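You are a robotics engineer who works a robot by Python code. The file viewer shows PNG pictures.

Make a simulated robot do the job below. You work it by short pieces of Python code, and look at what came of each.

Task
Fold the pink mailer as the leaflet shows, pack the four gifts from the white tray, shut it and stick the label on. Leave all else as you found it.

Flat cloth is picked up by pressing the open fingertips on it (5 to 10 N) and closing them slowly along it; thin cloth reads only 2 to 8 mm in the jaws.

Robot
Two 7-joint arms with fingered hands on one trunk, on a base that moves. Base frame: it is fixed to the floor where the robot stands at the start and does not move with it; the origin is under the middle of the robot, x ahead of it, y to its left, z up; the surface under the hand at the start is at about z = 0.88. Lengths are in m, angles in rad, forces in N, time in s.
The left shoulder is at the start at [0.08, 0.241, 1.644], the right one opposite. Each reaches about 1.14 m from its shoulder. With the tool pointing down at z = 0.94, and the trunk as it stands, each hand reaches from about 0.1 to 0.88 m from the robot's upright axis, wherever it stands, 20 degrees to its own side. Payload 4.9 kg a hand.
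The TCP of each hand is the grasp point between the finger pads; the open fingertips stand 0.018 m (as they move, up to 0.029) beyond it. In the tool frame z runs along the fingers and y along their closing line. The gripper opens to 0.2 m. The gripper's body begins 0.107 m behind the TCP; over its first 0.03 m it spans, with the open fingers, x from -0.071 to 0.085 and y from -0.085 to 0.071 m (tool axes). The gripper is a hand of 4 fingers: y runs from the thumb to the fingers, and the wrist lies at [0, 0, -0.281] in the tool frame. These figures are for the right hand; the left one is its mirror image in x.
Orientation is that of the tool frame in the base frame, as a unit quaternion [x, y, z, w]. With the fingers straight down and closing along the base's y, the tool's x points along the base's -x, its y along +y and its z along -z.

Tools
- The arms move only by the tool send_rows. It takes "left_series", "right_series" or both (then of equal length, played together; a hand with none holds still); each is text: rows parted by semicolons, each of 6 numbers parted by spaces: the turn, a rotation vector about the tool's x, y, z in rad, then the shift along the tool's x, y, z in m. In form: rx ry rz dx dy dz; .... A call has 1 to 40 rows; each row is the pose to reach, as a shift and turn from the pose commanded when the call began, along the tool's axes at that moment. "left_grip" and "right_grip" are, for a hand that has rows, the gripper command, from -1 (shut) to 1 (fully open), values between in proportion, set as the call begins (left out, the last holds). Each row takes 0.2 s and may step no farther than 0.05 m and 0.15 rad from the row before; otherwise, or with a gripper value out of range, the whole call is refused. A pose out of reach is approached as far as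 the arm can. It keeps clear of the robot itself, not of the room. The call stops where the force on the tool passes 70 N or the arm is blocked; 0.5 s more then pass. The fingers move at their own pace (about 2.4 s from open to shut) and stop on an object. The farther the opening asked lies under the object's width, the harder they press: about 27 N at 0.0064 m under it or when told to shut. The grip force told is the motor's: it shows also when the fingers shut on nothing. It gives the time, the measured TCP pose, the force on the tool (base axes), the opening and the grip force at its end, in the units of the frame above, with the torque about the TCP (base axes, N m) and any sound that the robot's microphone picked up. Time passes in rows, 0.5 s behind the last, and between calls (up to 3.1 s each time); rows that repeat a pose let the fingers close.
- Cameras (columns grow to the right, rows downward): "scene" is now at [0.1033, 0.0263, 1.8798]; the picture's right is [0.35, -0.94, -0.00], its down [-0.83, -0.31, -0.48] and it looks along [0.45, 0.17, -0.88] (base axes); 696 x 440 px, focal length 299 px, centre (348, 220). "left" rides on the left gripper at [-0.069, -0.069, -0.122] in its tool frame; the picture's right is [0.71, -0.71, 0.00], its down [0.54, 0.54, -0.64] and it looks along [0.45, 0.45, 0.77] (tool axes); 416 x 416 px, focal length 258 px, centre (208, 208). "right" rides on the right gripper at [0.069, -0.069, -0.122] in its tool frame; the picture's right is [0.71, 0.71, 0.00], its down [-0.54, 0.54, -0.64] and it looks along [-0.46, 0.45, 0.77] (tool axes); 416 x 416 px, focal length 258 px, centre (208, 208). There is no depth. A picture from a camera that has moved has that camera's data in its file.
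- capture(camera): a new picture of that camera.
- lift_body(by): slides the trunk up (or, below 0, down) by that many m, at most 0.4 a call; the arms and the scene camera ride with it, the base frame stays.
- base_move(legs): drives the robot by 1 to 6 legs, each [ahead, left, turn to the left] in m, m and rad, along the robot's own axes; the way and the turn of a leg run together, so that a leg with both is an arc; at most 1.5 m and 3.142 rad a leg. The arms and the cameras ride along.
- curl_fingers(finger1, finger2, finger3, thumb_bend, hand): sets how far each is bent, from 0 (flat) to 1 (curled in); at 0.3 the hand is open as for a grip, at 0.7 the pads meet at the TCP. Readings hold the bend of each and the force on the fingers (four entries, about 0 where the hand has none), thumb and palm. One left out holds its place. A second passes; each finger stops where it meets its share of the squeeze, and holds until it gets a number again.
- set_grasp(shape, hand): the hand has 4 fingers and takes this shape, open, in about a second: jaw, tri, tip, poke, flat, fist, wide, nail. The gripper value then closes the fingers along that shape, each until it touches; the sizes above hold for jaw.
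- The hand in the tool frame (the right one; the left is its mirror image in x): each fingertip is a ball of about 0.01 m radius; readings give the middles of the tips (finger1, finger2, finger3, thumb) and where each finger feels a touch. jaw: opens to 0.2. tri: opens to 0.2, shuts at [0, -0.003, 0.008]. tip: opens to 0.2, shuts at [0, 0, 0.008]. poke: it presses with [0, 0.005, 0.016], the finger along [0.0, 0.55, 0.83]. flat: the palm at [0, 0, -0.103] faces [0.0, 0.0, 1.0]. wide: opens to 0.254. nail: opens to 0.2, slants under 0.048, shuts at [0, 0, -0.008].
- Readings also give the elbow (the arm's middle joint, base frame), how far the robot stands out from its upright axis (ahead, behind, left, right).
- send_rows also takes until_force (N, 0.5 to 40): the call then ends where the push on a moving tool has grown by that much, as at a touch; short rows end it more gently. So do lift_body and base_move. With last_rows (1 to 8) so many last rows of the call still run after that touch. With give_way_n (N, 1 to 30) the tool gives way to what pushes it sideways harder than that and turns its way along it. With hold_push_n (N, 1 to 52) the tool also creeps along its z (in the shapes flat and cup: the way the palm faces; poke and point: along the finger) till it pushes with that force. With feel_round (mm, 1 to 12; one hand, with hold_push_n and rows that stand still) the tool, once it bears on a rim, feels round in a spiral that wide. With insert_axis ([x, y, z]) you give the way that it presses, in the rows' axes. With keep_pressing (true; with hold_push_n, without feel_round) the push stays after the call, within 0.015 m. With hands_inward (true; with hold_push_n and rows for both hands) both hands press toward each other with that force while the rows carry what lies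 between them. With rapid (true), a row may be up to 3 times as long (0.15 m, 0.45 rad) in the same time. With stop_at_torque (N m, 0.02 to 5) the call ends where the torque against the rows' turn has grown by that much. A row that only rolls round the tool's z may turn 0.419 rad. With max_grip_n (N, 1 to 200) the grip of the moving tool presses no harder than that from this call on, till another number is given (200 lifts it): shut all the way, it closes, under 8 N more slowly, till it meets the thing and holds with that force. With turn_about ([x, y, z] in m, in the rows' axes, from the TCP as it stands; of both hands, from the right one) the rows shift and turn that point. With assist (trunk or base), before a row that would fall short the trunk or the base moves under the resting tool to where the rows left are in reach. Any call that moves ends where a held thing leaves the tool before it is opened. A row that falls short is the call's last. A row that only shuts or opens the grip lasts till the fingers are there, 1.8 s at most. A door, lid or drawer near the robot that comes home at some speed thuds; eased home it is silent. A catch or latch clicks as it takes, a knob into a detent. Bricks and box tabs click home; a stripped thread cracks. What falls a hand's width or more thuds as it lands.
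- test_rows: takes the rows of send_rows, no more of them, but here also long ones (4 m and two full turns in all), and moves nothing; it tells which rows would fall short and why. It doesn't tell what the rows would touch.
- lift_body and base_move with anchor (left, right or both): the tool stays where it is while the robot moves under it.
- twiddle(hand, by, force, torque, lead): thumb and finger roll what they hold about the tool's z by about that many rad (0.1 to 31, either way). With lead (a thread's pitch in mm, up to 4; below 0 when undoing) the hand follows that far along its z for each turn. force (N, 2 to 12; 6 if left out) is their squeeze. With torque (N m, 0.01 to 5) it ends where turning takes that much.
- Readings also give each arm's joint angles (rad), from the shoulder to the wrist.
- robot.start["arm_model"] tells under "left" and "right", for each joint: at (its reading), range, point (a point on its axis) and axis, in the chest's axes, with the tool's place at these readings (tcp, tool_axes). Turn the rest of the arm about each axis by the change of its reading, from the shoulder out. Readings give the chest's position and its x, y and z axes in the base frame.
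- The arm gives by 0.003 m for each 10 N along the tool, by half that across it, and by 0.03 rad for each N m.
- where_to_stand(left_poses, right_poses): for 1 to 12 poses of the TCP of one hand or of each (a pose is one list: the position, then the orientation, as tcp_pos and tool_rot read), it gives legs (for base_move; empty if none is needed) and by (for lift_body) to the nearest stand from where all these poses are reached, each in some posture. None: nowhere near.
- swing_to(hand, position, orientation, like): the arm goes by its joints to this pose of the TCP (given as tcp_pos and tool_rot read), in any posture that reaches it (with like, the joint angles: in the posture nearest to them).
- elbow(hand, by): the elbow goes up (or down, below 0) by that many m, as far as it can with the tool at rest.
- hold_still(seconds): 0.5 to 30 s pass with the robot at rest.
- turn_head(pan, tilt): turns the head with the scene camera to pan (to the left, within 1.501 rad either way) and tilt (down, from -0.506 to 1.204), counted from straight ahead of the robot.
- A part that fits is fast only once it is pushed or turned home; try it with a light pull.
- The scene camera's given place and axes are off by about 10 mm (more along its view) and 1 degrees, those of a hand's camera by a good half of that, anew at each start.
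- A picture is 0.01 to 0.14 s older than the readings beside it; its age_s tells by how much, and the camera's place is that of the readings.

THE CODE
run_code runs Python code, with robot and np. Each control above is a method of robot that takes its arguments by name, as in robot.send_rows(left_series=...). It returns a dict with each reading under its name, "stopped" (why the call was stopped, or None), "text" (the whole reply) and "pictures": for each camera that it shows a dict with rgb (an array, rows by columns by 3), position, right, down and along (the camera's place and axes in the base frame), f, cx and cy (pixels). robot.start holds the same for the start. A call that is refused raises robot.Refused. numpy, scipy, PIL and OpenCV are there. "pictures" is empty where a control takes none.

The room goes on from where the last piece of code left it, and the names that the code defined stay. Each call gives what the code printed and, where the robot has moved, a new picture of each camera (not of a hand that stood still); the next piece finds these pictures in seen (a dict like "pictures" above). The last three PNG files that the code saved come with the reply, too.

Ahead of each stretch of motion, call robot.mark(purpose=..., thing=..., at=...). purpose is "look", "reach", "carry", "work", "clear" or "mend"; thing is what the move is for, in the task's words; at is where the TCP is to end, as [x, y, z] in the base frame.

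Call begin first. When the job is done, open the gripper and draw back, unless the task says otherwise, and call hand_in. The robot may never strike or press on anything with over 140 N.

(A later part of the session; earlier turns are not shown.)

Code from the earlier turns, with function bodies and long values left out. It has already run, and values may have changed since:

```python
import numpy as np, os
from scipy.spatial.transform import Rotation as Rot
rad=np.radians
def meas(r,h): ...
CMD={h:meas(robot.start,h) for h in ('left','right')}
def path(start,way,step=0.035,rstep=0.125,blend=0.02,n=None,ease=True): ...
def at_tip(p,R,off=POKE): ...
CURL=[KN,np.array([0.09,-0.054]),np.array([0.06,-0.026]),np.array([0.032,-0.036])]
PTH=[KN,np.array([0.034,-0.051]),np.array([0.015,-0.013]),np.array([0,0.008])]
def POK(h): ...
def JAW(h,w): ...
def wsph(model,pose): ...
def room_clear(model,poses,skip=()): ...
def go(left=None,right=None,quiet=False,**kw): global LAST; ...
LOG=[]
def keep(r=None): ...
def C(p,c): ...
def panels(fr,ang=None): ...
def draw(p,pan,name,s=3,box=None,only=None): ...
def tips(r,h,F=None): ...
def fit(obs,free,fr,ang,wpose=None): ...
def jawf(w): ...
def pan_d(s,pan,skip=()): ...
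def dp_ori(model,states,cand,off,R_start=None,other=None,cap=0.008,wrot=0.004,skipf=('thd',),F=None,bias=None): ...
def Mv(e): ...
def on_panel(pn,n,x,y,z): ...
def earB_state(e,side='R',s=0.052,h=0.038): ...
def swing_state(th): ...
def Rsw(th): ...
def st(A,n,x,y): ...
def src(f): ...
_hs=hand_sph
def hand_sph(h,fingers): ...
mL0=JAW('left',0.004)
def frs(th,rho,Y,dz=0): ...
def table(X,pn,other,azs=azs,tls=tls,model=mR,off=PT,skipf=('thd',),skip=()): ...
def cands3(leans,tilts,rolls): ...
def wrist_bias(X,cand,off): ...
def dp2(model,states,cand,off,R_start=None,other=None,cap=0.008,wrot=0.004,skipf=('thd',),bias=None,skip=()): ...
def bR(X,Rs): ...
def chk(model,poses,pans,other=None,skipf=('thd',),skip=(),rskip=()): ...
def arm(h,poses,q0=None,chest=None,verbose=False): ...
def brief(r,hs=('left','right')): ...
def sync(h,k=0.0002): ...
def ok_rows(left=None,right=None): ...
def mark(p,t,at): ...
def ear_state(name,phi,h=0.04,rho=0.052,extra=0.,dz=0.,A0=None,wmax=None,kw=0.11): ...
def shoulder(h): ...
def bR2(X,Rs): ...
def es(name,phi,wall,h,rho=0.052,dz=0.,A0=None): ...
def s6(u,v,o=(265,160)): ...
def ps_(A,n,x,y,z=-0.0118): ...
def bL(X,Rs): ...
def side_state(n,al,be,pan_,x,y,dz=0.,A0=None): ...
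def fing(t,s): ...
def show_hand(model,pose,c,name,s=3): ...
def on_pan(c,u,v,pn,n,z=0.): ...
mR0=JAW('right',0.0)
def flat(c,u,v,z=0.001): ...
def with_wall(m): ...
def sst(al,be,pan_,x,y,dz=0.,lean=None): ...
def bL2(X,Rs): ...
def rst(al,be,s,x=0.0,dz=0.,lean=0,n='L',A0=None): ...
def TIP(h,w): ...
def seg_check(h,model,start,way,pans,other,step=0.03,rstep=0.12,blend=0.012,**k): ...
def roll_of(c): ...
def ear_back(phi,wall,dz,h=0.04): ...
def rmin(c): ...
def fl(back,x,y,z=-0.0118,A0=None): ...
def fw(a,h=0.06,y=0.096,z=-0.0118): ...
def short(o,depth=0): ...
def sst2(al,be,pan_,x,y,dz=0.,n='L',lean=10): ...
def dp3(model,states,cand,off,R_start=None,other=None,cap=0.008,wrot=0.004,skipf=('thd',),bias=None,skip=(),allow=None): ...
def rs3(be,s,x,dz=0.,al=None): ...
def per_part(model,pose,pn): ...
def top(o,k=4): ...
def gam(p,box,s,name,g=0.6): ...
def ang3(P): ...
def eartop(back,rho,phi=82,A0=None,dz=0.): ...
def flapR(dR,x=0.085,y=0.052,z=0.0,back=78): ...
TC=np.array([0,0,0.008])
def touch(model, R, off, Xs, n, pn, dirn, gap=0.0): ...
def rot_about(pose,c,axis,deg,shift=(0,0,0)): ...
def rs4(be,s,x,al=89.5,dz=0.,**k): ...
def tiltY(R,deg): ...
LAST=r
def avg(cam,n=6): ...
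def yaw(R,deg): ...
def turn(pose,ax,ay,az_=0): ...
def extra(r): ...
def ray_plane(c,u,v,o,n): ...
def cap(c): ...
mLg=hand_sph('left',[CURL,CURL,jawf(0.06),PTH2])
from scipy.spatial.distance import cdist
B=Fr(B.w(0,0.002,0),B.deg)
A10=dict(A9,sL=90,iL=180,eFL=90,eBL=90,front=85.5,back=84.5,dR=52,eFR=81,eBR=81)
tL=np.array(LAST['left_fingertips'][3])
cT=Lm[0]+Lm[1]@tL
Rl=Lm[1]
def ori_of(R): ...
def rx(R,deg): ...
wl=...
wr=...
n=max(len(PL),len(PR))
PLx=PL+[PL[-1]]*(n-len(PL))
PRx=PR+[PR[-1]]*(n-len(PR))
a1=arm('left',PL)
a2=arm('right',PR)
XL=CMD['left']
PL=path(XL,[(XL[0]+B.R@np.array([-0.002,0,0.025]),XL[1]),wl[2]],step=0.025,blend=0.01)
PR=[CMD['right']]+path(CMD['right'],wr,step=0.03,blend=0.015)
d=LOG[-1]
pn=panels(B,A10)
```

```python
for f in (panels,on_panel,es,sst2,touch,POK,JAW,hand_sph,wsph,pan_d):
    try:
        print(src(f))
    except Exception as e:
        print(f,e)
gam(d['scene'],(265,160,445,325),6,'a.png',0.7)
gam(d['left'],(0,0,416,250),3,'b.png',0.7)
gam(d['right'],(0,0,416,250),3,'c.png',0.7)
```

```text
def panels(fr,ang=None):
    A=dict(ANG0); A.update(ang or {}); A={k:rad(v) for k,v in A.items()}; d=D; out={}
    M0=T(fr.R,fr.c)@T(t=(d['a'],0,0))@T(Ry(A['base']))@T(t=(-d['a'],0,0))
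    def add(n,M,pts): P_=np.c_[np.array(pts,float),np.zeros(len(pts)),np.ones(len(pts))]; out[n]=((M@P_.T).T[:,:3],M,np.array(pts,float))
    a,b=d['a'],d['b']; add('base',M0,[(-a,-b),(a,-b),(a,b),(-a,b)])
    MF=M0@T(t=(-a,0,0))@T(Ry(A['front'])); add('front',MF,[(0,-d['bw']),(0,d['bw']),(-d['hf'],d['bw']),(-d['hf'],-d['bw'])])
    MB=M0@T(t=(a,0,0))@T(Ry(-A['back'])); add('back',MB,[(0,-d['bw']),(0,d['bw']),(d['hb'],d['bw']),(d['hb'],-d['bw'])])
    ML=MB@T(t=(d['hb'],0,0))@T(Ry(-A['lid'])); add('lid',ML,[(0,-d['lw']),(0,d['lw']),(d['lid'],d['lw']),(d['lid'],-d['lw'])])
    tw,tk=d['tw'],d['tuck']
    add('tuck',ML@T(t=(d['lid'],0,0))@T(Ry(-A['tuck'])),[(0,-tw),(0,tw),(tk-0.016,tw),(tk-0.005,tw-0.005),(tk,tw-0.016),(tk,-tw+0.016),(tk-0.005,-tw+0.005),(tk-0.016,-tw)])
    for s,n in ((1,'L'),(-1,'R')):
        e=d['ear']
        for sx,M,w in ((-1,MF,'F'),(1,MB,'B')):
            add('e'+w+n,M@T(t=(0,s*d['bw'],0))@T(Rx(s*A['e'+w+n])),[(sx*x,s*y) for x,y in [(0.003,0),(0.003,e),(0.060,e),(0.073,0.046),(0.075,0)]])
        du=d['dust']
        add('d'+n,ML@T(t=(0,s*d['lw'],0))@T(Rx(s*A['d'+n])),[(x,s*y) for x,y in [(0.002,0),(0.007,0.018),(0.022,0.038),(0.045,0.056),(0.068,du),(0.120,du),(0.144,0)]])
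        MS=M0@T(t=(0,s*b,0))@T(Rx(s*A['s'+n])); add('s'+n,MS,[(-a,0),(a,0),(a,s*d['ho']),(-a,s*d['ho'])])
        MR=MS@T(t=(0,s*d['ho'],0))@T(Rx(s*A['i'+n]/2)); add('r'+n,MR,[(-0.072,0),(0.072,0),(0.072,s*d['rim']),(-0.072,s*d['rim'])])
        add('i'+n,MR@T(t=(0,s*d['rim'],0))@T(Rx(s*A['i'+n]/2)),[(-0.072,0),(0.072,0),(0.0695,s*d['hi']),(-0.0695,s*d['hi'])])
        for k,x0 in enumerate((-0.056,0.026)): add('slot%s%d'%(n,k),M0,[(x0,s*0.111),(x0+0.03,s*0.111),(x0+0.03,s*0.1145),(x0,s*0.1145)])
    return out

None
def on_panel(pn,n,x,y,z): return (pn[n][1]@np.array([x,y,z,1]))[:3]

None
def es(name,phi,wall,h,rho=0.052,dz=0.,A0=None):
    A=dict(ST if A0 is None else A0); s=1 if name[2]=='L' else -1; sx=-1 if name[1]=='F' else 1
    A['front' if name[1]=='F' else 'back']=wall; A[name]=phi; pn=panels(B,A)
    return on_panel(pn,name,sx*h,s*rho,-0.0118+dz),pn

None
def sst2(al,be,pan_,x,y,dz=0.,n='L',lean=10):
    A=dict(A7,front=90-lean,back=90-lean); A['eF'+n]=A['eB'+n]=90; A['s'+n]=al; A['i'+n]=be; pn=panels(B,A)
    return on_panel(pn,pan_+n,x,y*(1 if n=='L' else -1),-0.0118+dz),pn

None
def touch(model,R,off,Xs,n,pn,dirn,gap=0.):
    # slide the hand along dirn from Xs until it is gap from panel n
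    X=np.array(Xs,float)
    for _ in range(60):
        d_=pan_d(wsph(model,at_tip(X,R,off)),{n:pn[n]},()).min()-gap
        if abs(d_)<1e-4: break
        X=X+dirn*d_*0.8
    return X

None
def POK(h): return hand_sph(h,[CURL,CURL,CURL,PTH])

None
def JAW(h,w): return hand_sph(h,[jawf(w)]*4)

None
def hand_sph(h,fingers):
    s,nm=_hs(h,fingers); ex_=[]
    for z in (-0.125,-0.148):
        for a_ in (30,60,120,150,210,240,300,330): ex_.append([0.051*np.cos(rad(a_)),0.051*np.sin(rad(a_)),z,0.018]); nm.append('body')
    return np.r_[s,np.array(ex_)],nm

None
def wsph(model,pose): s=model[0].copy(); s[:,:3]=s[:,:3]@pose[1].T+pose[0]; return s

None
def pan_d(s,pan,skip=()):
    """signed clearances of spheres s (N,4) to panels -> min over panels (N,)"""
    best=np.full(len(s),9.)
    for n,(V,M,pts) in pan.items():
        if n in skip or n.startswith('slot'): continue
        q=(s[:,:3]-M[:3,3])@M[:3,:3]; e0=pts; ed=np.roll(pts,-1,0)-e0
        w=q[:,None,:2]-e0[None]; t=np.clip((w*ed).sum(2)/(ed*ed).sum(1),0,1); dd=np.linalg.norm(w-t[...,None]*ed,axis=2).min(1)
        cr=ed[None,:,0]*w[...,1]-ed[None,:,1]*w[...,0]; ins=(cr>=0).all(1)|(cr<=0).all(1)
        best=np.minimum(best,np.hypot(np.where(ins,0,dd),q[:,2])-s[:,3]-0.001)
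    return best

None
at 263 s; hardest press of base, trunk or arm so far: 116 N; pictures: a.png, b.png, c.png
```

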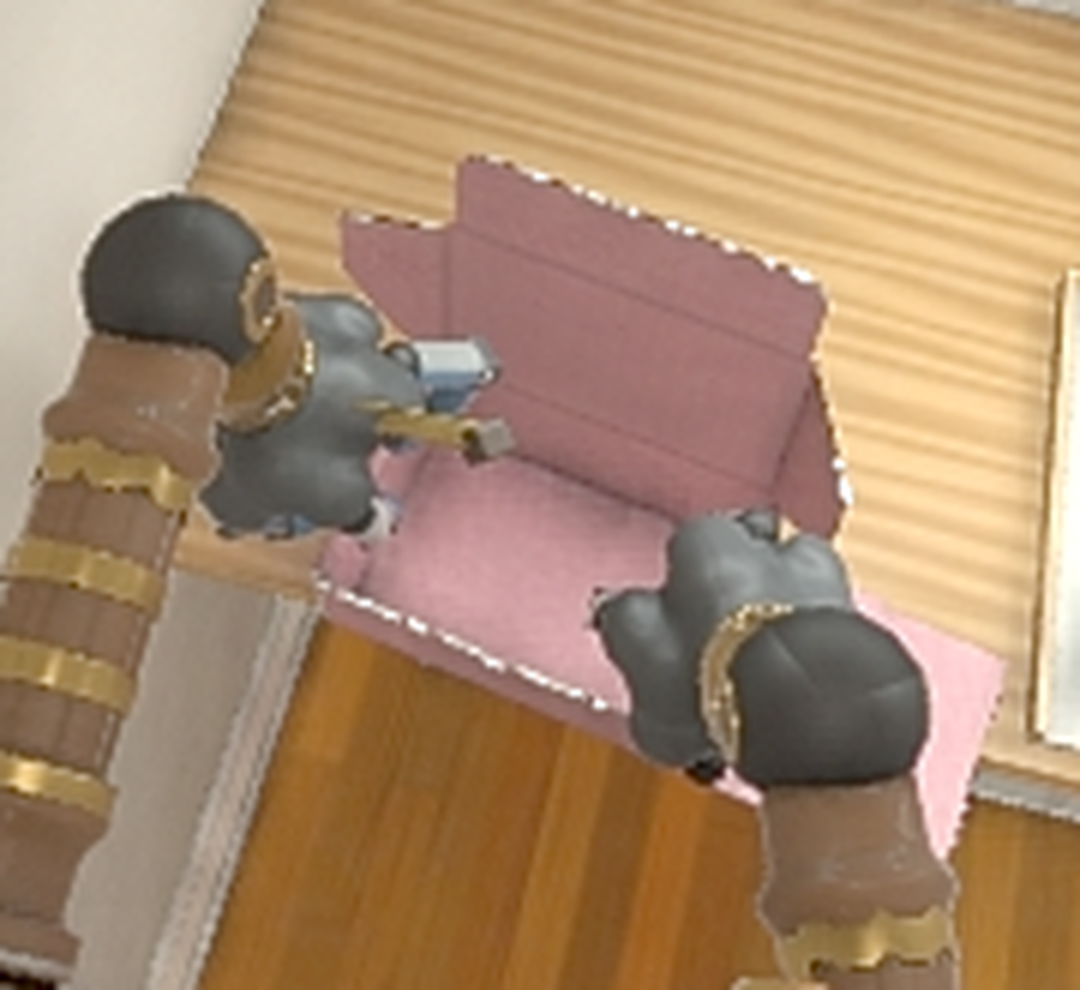

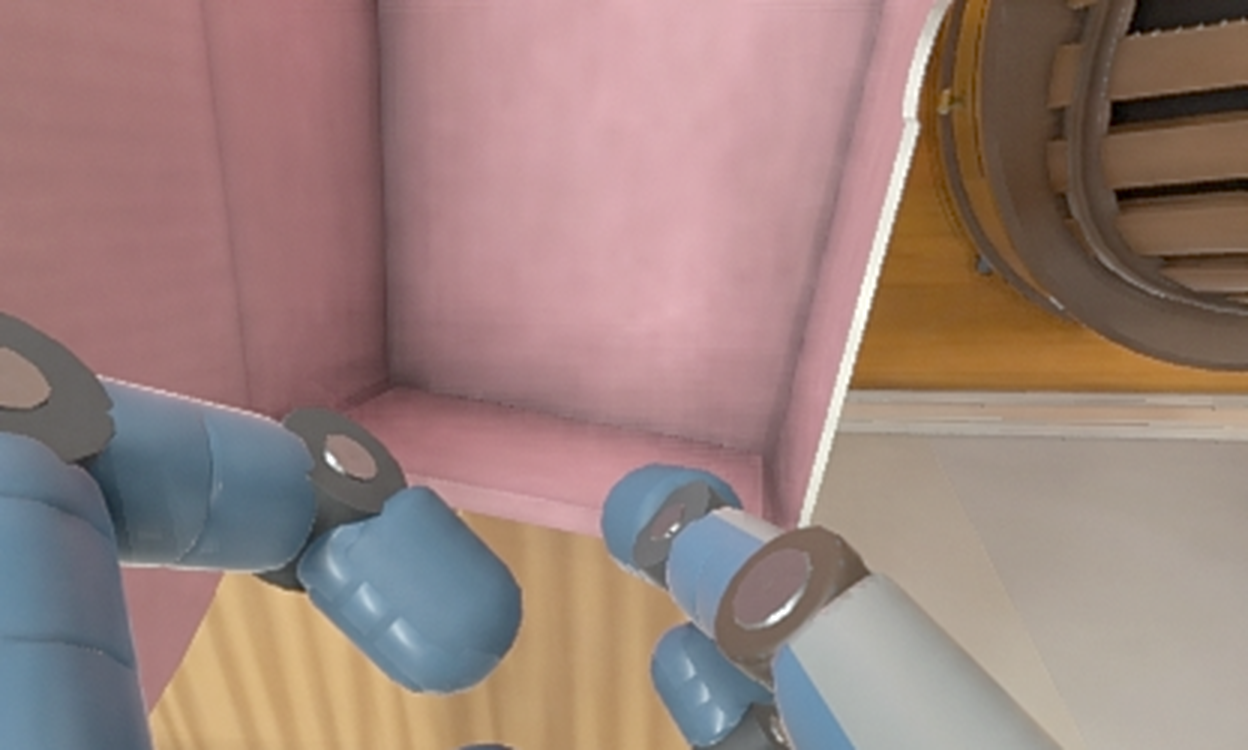

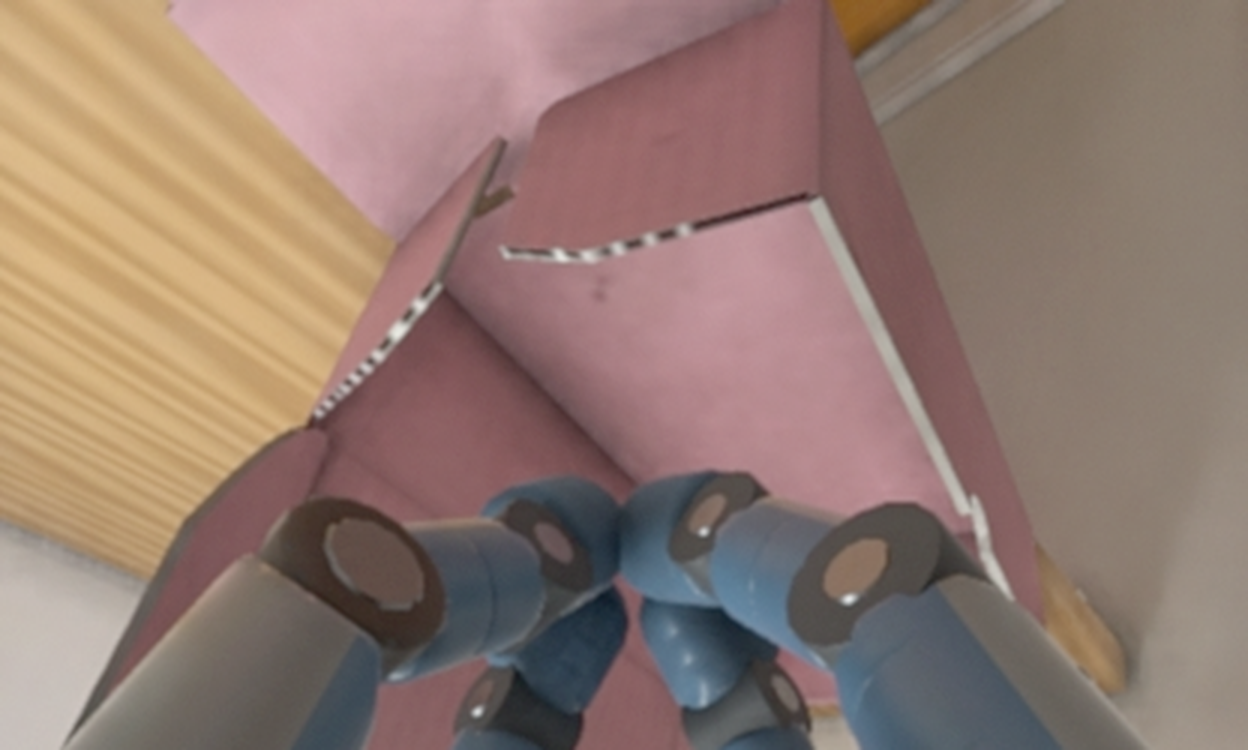

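```python
S_,Lc,Rc=C(d['scene'],'scene'),C(d['left'],'left'),C(d['right'],'right')
obs=[(S_,*s6(1003,660),'iR',(0.0695,-0.075)),(S_,*s6(447,225),'lid',(0.149,0.1075)),(S_,*s6(812,360),'lid',(0.149,-0.1075)),(S_,*s6(343,213),'dL',(0.120,0.068)),
 (Lc,395/3,388/3,'iL',(0.0695,0.075)),(Lc,762/3,455/3,'iL',(-0.0695,0.075)),
 (Rc,815/3,200/3,'front',(-0.077,-0.1165)),(Rc,503/3,252/3,'eFR',(-0.060,-0.071)),(Rc,548/3,108/3,'eFR',(-0.003,-0.071)),
 (Rc,440/3,290/3,'eBR',(0.060,-0.071)),(Rc,503/3,140/3,'eBR',(0.003,-0.071)),(Rc,168/3,10/3,'sR',(0.0755,-0.080)),(Rc,313/3,425/3,'back',(0.077,-0.1165)),
 (Rc,185/3,522/3,'dR',(0.068,-0.068))]
F,A=fit(obs,['front','back','eFR','eBR','lid','dR','dL'],B,A10,wpose=(0.01,0.01,3))
print(F.c,F.deg)
pn=panels(F,A)
draw(S_,pn,'a.png',s=6,box=(265,160,445,325)); draw(Lc,pn,'b.png',s=2); draw(Rc,pn,'c.png',s=2)
```

```text
shift [ 0.0076 -0.0033 -1.7414] {'front': np.float64(84.5), 'back': np.float64(82.3), 'eFR': np.float64(79.5), 'eBR': np.float64(79.2), 'lid': np.float64(5.3), 'dR': np.float64(51.0), 'dL': np.float64(-2.1)} res [ 0.6 -2.5  0.2  0.3  0.1 -0.6  0.1  0.1 -1.  -1.5 -0.3 -1.  -0.7 -1.1
  0.8 -0.8  0.3  0.1 -1.   0.2  1.5 -0.6  3.3  0.4 -0.1 -1.2  0.2 -0.5]
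[0.50355662 0.1377044  0.8813    ] -2.472198203192561
at 263 s; hardest press of base, trunk or arm so far: 116 N; pictures: a.png, b.png, c.png
```

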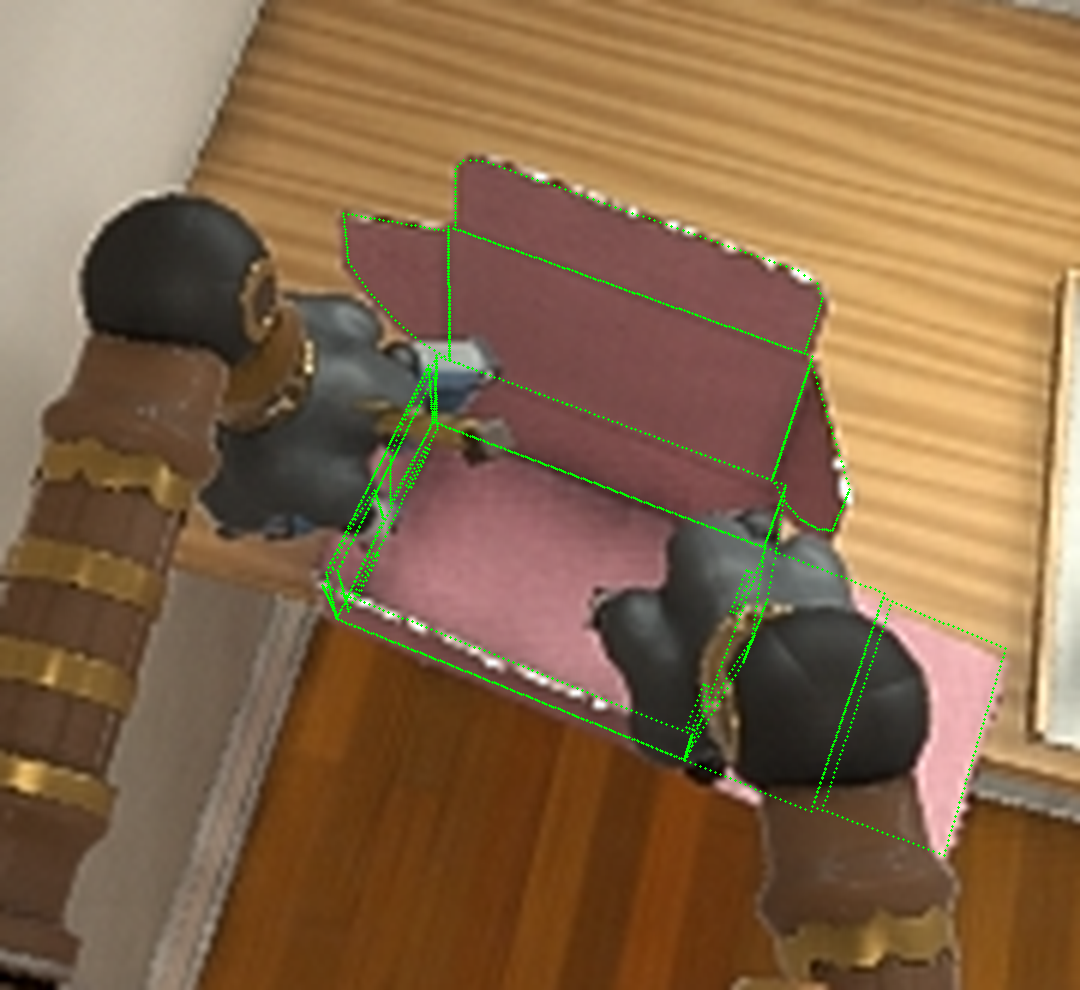

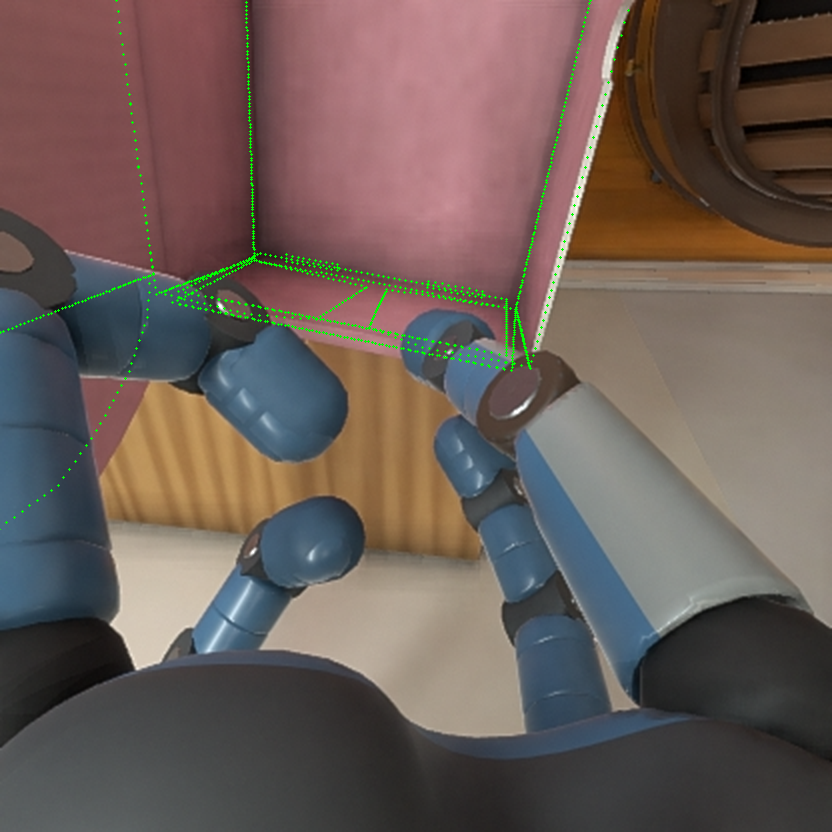

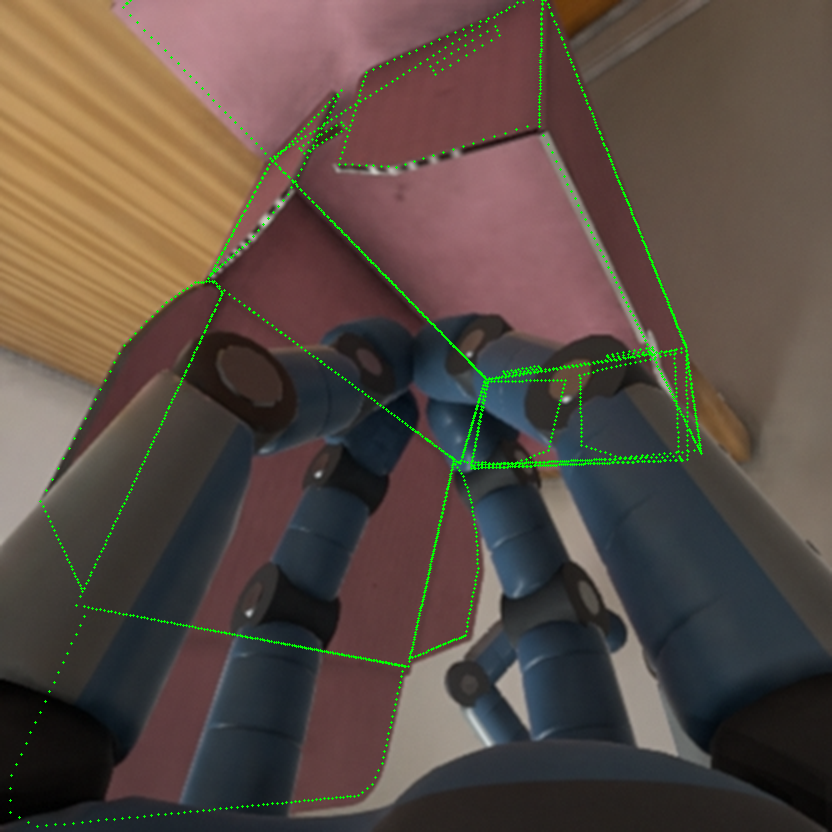

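```python
Bold=B; A11=dict(A)
print(len(LOG))
for i,dd in enumerate(LOG):
    r=dd.get('r')
    if r is None or r['time']<170: continue
    p,R=meas(r,'left'); t=tips(r,'left',Bold)
    print(i,round(r['time'],1),'thumb',t[3].round(4),'ori',ori_of(R),'F',np.round(r['left_force'],1),'ff',r['left_finger forces'],'tt',np.round(r['left_fingertips'][3],3),'f3',np.round(r['left_fingertips'][2],3))
print([k for k in LAST.keys() if k.startswith('left')])
print(CURL,PTH,jawf(0.1))
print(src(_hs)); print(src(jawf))
```

```text
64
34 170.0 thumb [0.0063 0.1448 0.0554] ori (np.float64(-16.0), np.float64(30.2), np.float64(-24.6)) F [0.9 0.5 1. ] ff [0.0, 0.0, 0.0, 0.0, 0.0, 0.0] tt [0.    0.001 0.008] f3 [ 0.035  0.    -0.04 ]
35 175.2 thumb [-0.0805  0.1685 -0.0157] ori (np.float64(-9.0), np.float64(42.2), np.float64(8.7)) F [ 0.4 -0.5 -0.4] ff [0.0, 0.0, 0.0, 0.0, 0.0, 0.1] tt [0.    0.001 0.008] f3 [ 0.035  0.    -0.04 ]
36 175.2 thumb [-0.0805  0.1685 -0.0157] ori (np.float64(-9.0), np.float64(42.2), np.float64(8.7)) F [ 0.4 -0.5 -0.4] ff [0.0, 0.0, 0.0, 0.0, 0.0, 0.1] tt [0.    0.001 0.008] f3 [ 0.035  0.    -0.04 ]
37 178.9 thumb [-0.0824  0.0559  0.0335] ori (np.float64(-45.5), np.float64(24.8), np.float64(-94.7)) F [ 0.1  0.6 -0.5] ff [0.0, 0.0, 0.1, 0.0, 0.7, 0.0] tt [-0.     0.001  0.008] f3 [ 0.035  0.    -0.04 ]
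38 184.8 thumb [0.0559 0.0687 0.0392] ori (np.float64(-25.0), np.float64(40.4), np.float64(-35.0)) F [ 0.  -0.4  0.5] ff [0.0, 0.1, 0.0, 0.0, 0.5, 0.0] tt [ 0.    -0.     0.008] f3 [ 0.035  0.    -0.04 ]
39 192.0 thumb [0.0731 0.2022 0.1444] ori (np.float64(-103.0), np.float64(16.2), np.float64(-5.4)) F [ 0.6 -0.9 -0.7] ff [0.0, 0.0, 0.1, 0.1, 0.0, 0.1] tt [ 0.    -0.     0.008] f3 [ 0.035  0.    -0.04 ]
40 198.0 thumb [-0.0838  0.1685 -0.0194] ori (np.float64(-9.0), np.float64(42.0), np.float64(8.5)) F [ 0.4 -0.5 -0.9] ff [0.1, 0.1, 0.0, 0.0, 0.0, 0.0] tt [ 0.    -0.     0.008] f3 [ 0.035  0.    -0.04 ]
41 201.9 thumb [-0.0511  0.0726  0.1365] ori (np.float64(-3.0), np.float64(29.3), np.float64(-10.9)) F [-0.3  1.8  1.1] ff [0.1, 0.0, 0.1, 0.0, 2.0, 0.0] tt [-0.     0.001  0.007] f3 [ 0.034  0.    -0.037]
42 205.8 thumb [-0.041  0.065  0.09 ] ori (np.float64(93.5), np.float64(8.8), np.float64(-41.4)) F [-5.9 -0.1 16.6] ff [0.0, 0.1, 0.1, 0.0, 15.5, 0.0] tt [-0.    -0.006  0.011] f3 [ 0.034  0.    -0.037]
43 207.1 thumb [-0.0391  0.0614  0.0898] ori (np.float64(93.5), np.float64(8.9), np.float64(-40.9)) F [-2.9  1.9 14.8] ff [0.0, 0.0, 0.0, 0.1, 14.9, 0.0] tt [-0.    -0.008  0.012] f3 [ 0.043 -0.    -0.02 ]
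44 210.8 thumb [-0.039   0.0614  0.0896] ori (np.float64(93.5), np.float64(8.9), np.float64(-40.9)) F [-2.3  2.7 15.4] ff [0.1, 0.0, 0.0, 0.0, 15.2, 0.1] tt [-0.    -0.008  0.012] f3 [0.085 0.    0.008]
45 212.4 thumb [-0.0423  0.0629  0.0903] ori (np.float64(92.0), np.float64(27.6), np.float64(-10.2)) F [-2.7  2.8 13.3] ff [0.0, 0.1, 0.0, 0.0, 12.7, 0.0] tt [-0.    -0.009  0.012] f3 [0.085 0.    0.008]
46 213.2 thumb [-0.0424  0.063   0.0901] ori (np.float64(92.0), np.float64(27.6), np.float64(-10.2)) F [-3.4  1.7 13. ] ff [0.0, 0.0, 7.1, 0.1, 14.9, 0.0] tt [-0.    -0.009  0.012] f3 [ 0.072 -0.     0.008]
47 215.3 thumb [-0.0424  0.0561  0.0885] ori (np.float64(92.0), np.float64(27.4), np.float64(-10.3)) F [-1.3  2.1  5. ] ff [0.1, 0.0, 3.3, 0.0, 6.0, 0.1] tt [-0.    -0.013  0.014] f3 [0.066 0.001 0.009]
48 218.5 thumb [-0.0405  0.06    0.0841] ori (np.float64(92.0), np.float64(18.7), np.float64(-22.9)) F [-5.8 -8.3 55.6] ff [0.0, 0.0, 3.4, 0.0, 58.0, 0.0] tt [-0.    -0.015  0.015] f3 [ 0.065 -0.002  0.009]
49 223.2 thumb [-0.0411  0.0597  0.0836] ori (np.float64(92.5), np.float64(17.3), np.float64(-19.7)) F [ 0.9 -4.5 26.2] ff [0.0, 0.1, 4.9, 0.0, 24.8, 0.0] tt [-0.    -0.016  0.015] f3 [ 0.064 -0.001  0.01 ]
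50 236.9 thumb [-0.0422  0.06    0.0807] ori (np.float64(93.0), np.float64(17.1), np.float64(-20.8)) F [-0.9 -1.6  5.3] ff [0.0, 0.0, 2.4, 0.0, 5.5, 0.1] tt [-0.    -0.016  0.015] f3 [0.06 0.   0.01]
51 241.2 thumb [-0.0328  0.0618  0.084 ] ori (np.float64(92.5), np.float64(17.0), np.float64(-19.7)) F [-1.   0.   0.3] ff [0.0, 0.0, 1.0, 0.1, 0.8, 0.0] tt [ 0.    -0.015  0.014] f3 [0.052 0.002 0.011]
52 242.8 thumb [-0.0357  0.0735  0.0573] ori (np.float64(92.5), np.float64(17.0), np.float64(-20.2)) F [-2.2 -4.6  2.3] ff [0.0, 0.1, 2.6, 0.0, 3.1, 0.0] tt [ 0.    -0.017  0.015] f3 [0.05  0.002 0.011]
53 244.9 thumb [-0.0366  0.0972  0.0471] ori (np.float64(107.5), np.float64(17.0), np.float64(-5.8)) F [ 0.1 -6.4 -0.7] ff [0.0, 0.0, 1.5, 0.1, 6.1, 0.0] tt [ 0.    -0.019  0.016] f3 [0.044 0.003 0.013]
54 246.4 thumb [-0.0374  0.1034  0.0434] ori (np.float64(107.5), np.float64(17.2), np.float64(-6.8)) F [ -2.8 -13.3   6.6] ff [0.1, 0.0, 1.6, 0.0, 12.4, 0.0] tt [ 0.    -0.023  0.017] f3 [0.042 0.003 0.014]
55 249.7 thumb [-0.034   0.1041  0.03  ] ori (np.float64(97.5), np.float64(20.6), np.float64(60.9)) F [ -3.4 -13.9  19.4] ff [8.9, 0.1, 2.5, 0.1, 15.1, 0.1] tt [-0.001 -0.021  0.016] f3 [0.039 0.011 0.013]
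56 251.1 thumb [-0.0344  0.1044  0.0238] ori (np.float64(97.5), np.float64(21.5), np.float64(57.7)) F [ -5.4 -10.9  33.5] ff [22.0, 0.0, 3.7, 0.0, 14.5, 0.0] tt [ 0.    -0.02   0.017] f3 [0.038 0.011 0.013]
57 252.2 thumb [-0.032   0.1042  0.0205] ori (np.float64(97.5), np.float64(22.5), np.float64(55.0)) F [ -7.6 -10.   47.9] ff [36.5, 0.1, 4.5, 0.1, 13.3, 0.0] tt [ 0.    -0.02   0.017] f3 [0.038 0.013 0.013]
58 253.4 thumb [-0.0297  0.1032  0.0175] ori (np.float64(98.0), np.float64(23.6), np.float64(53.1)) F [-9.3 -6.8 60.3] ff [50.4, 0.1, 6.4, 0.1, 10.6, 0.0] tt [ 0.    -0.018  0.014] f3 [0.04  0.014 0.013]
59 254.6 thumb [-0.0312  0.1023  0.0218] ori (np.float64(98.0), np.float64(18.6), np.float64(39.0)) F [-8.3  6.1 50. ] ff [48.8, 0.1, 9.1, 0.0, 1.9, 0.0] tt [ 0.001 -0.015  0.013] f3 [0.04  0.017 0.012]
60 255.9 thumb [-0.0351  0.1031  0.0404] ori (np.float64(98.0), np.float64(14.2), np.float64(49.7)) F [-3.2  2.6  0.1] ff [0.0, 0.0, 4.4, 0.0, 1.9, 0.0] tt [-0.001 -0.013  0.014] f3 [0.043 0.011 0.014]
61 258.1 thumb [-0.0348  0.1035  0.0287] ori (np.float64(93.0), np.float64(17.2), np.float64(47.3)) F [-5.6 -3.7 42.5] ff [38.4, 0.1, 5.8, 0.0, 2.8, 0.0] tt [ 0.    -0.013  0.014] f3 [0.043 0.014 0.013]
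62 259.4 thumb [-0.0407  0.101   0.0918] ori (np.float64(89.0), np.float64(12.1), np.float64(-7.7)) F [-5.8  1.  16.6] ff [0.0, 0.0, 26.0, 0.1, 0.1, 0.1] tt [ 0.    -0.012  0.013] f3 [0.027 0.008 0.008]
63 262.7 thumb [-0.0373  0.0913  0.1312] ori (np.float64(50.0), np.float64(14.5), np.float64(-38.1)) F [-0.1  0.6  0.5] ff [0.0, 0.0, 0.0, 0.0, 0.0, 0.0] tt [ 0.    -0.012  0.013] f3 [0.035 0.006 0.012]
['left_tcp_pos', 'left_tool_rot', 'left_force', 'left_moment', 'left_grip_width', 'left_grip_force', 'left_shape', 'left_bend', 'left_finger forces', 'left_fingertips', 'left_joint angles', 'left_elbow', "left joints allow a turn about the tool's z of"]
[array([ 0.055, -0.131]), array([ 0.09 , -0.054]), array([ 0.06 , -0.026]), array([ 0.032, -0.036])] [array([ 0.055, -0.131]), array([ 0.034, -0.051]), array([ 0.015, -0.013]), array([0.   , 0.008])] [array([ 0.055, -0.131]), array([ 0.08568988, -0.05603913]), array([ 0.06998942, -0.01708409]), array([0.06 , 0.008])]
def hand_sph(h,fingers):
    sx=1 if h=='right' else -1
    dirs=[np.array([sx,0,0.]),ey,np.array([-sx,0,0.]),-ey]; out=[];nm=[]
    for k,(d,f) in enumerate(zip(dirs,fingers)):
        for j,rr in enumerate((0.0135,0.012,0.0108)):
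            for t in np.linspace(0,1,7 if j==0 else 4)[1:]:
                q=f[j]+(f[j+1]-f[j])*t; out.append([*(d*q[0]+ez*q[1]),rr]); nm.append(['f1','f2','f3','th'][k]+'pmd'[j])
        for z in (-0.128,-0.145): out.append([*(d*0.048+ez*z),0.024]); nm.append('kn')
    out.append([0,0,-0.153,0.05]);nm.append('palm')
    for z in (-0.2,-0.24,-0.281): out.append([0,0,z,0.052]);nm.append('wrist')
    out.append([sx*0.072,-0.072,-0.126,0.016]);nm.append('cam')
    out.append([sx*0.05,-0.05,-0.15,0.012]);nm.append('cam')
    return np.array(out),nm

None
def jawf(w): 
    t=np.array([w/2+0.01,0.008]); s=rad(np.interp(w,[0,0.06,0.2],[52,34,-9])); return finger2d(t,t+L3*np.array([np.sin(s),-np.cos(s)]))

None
at 263 s; hardest press of base, trunk or arm so far: 116 N; pictures: none, as the robot has not moved
```

```python
obs2=[o for o in obs if o[3]!='sR']
F,A=fit(obs2,['front','back','eFR','eBR','lid','dR'],Bold,A10,wpose=(0.01,0.01,3))
B=F; A11=dict(A); print(B.c,B.deg,A11)
pn=panels(B,A11)
# where do the crease lines in the left picture fall?
for (u,v) in ((205,10),(245,390)): print('lid crease',on_pan(Lc,u/3,v/3,pn,'back',0.001).round(4))
for (u,v) in ((380,10),(388,370)): print('back crease',on_pan(Lc,u/3,v/3,pn,'base',0.001).round(4))
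for (u,v) in ((885,10),(770,440)): print('front crease',on_pan(Lc,u/3,v/3,pn,'base',0.001).round(4))
for (u,v) in ((908,130),(803,520)): print('front top',on_pan(Lc,u/3,v/3,pn,'front',0.0).round(4))
Lp=at_tip(B.w(0,0.035,0.0118),B.o(-42,14,-60),TC)
print(top(per_part(mL0,Lp,pn),6),room_clear(mL0,[Lp]),arm('left',[Lp]))
oth=wsph(mL0,Lp)
def fl(phi,x=0.080,y=0.054,gap=0.):
    A_=dict(A11,dR=phi); p_=panels(B,A_); return on_panel(p_,'dR',x,-y,0.016+gap),p_
sts=[fl(52,gap=0.012),fl(52),fl(35),fl(18),fl(0),fl(-12)]
for X,_ in sts: print(B.b(X).round(3))
cand=[(a,t,l) for a in range(0,121,15) for t in (20,30,40,50) for l in (-40,-20,0,20,40)]
res=dp3(mR0,sts,cand,TC,R_start=CMD['right'][1],other=oth,skipf=('thd','f1d','f2d','f3d'),bias=bR2)
print(res)
```

```text
shift [ 0.0072 -0.0019 -1.8299] {'front': np.float64(84.8), 'back': np.float64(81.9), 'eFR': np.float64(78.5), 'eBR': np.float64(77.9), 'lid': np.float64(5.5), 'dR': np.float64(49.9)} res [ 0.1 -2.4 -0.1 -0.1 -0.2 -0.9 -0.5  0.4 -0.8 -0.8 -0.4 -0.2 -0.2 -0.3
  1.1 -0.9  0.7 -0.2 -1.2  0.4  1.4 -0.6  0.6 -0.7  0.1 -0.3]
[0.50321652 0.13914885 0.8813    ] -2.560722625444323 {'back': np.float64(81.87908834302567), 'front': np.float64(84.77029340705451), 'dR': np.float64(49.88855273045285), 'eFR': np.float64(78.50940930898496), 'eBR': np.float64(77.93032104427068), 'eFL': 90, 'eBL': 90, 'sL': 90, 'iL': 180, 'lid': np.float64(5.53668841065982)}
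lid crease [0.0689 0.0112]
lid crease [0.0709 0.1011]
back crease [0.072  0.0001]
back crease [0.0724 0.1076]
front crease [-0.0756 -0.0158]
front crease [-0.072   0.1071]
front top [-0.0741  0.0147]
front top [-0.076   0.1054]
[(('base', 'f3'), -0.0009), (('base', 'f1'), 0.0009), (('base', 'f2'), 0.0028), (('base', 'thm'), 0.0078), (('rL', 'f3'), 0.0131), (('iL', 'f3'), 0.0131)] {'table': (-0.0, 'thd', 0)} {'margin': (0.7, 6, 0), 'err': np.float64(0.0001), 'wall': np.float64(0.108), 'furn': np.float64(0.214), 'q': array([-0.03, -0.11,  0.02,  1.53,  0.22, -1.31, -0.81])}
[ 0.03  -0.119  0.159]
[ 0.038 -0.128  0.159]
[ 0.046 -0.143  0.158]
[ 0.058 -0.154  0.158]
[ 0.074 -0.162  0.157]
[ 0.086 -0.164  0.156]
[((0, 50, -20), 0.0102), ((0, 50, -20), 0.0028), ((15, 50, 0), 0.0034), ((30, 50, 0), 0.0041), ((45, 50, 20), 0.0038), ((60, 50, 20), 0.0036)]
at 263 s; hardest press of base, trunk or arm so far: 116 N; pictures: none, as the robot has not moved
```

```python
A11.update(back=83,lid=3.5); pn=panels(B,A11)
RLh=B.o(-42,14,-60)
Lup=at_tip(B.w(-0.005,0.040,0.105),RLh,TC)
wayL=[at_tip(B.w(-0.03,0.07,0.135),B.o(15,14,-45),TC),Lup]
RF=B.o(20,44,-10)
X0,_=fl(50,x=0.09,gap=0.012)
wayR=[at_tip(B.w(-0.02,-0.105,0.155),B.o(65,35,10),TC),at_tip(X0,RF,TC)]
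nn=max(len(path(CMD['left'],wayL)),len(path(CMD['right'],wayR)))
PL=path(CMD['left'],wayL,n=nn); PR=path(CMD['right'],wayR,n=nn)
print(nn,B.b(X0))
mLc=hand_sph('left',[CURL,CURL,jawf(0.06),PTH])
print(chk(mLc,PL[:6],pn,skipf=()),chk(mL0,PL,pn,skipf=()),arm('left',PL))
print(chk(mR0,PR,pn,skipf=()),arm('right',PR))
from scipy.spatial.distance import cdist
def hh(mA,PA,mB,PB):
    n=max(len(PA),len(PB)); out=[]
    for k in range(n):
        a=wsph(mA,PA[min(k,len(PA)-1)]); b=wsph(mB,PB[min(k,len(PB)-1)]); d_=cdist(a[:,:3],b[:,:3])-a[:,3:4]-b[:,3]; i,j=np.unravel_index(d_.argmin(),d_.shape); out.append((round(float(d_.min()),3),mA[1][i],mB[1][j],k))
    return min(out)
print(hh(mLc,PL,mR0,PR),hh(mL0,PL,mR0,PR),ok_rows(PL,PR))
for phi,l in ((50,-10),(35,-5),(18,0),(0,5),(-12,10)):
    X,p_=fl(phi,x=0.09); print(phi,B.b(X).round(3),top(per_part(mR0,at_tip(X,B.o(20,44,l),TC),p_),5))
```

```text
15 [ 0.03112458 -0.12076129  0.1698823 ]
{'pan': (0.0326, 'lid', 'f2p', 5), 'room': {}} {'pan': (0.0421, 'iL', 'f3m', 11), 'room': {}} {'margin': (0.45, 6, 0), 'err': np.float64(0.0), 'wall': np.float64(0.1), 'furn': np.float64(0.149), 'q': array([-0.11, -0.15,  0.1 ,  1.79,  0.23, -1.53, -0.76])}
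{'pan': (0.0013, 'dR', 'f3m', 14), 'room': {}} {'margin': (0.65, 4, 1), 'err': np.float64(0.0), 'wall': np.float64(0.32), 'furn': np.float64(0.286), 'q': array([ 0.59, -0.42, -1.04,  1.76, -0.89, -0.96,  0.29])}
(0.036, 'f1p', 'f1p', 10) (0.042, 'cam', 'body', 5) True
50 [ 0.039 -0.13   0.169] [(('dR', 'f3'), -0.0086), (('dR', 'f2'), 0.0029), (('dR', 'f1'), 0.0124), (('dR', 'thm'), 0.0213), (('lid', 'f2'), 0.0308)]
35 [ 0.046 -0.143  0.169] [(('dR', 'f3'), -0.0043), (('dR', 'f2'), 0.001), (('dR', 'f1'), 0.0112), (('dR', 'thm'), 0.0259), (('lid', 'f2'), 0.0296)]
18 [ 0.059 -0.154  0.168] [(('dR', 'f2'), -0.0009), (('dR', 'f3'), -0.0009), (('dR', 'f1'), 0.0093), (('lid', 'f2'), 0.0302), (('dR', 'thm'), 0.0307)]
0 [ 0.074 -0.161  0.167] [(('dR', 'f2'), -0.0044), (('dR', 'f3'), 0.0016), (('dR', 'f1'), 0.0068), (('lid', 'f1'), 0.0313), (('lid', 'f2'), 0.0329)]
-12 [ 0.086 -0.164  0.167] [(('dR', 'f2'), -0.0058), (('dR', 'f3'), 0.0034), (('dR', 'f1'), 0.005), (('lid', 'f1'), 0.0252), (('lid', 'f2'), 0.036)]
at 263 s; hardest press of base, trunk or arm so far: 116 N; pictures: scene
```

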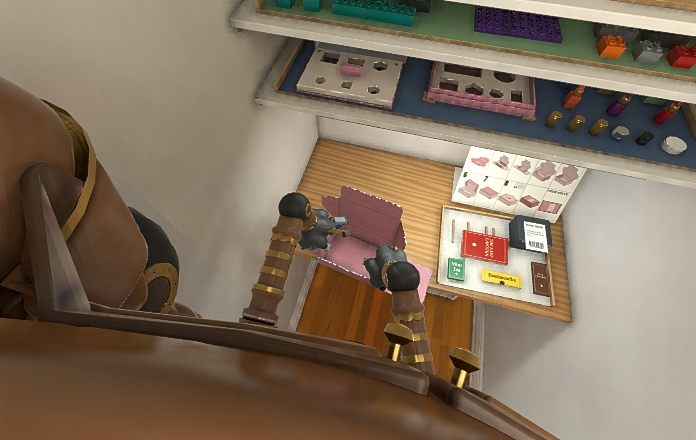

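```python
RF=B.o(20,45,-15)
X0,_=fl(50,x=0.09,gap=0.016)
wayR=[at_tip(B.w(-0.02,-0.105,0.155),B.o(65,35,10),TC),at_tip(X0,RF,TC)]
PR=path(CMD['right'],wayR,n=nn)
c=chk(mR0,PR,pn,skipf=()); a=arm('right',PR); h=hh(mLc,PL,mR0,PR); print(c,a,h)
assert c['pan'][0]>0.003 and h[0]>0.02 and a['margin'][0]>0.3
mark('reach','mailer base (hold it down)',Lup[0])
r=robot.curl_fingers(hand='left',finger1=0.7,finger2=0.7,finger3=0.7,thumb_bend=0.7); LAST=r
print(r['left_fingertips'])
r=go(PL,PR,quiet=True); brief(r); print(r['left_fingertips'],r['left_bend'])
```

```text
{'pan': (0.0062, 'dR', 'f3m', 14), 'room': {}} {'margin': (0.65, 4, 1), 'err': np.float64(0.0), 'wall': np.float64(0.299), 'furn': np.float64(0.286), 'q': array([ 0.6 , -0.39, -1.11,  1.72, -0.97, -1.03,  0.37])} (0.03, 'f1p', 'f1p', 11)
[[-0.0149, -0.0002, -0.0334], [0.0, 0.0146, -0.0312], [0.0147, 0.0001, 0.0102], [-0.0004, -0.0073, 0.006]]
t 268.1 stopped None
  left [0.497, 0.1823, 0.9912] F [-0.8, 0.9, 0.1] ff [0.1, 0.1, 0.1, 0.0, 0.0, 0.0] w 0.0018 q [-0.136, -0.168, 0.115, 1.808, 0.232, -1.511, -0.749] elb [0.0477, 0.2473, 1.2773]
  right [0.5209, 0.0211, 1.0558] F [0.2, -0.9, 0.1] ff [0.0, 0.0, 0.0, 0.0, 0.0, 0.0] w 0.0019 q [0.197, -0.206, -0.93, 1.73, -0.874, -1.218, 0.534] elb [0.0217, -0.1937, 1.279]
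[[-0.0012, 0.0004, 0.0018], [-0.0003, 0.0149, 0.0121], [0.0131, -0.0012, 0.0103], [-0.0013, -0.0149, 0.011]] [0.74, 0.67, 0.68, 0.7]
at 268 s; hardest press of base, trunk or arm so far: 116 N; pictures: scene, right, left
```

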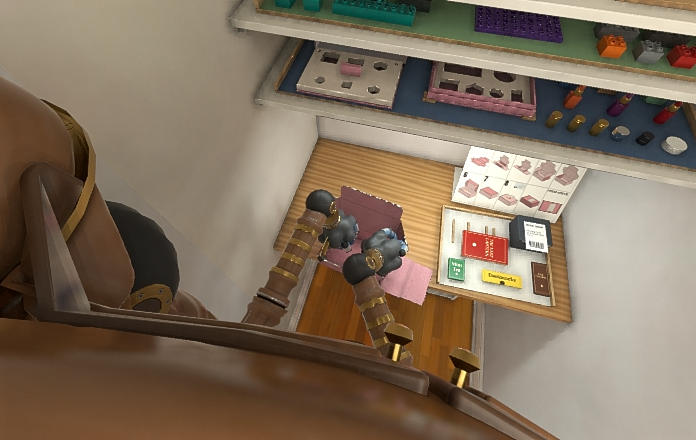

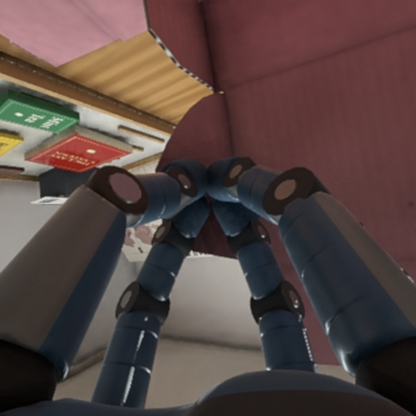

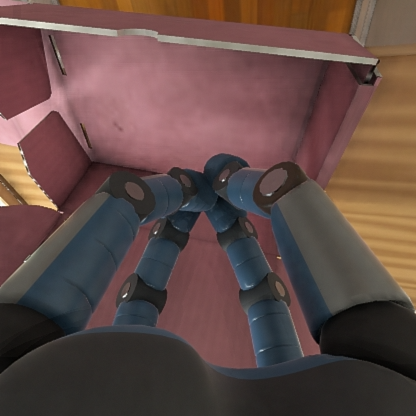

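```python
d={c:seen[c] for c in ('scene','left','right')}; d['r']=LAST; LOG.append(d)
S_,Lc,Rc=C(d['scene'],'scene'),C(d['left'],'left'),C(d['right'],'right')
pn=panels(B,A11)
gam(d['left'],(0,0,416,260),3,'a.png',0.7); draw(Lc,pn,'b.png',s=3,box=(0,0,416,260)); draw(Rc,pn,'c.png',s=2)
```

```text
at 268 s; hardest press of base, trunk or arm so far: 116 N; pictures: a.png, b.png, c.png
```

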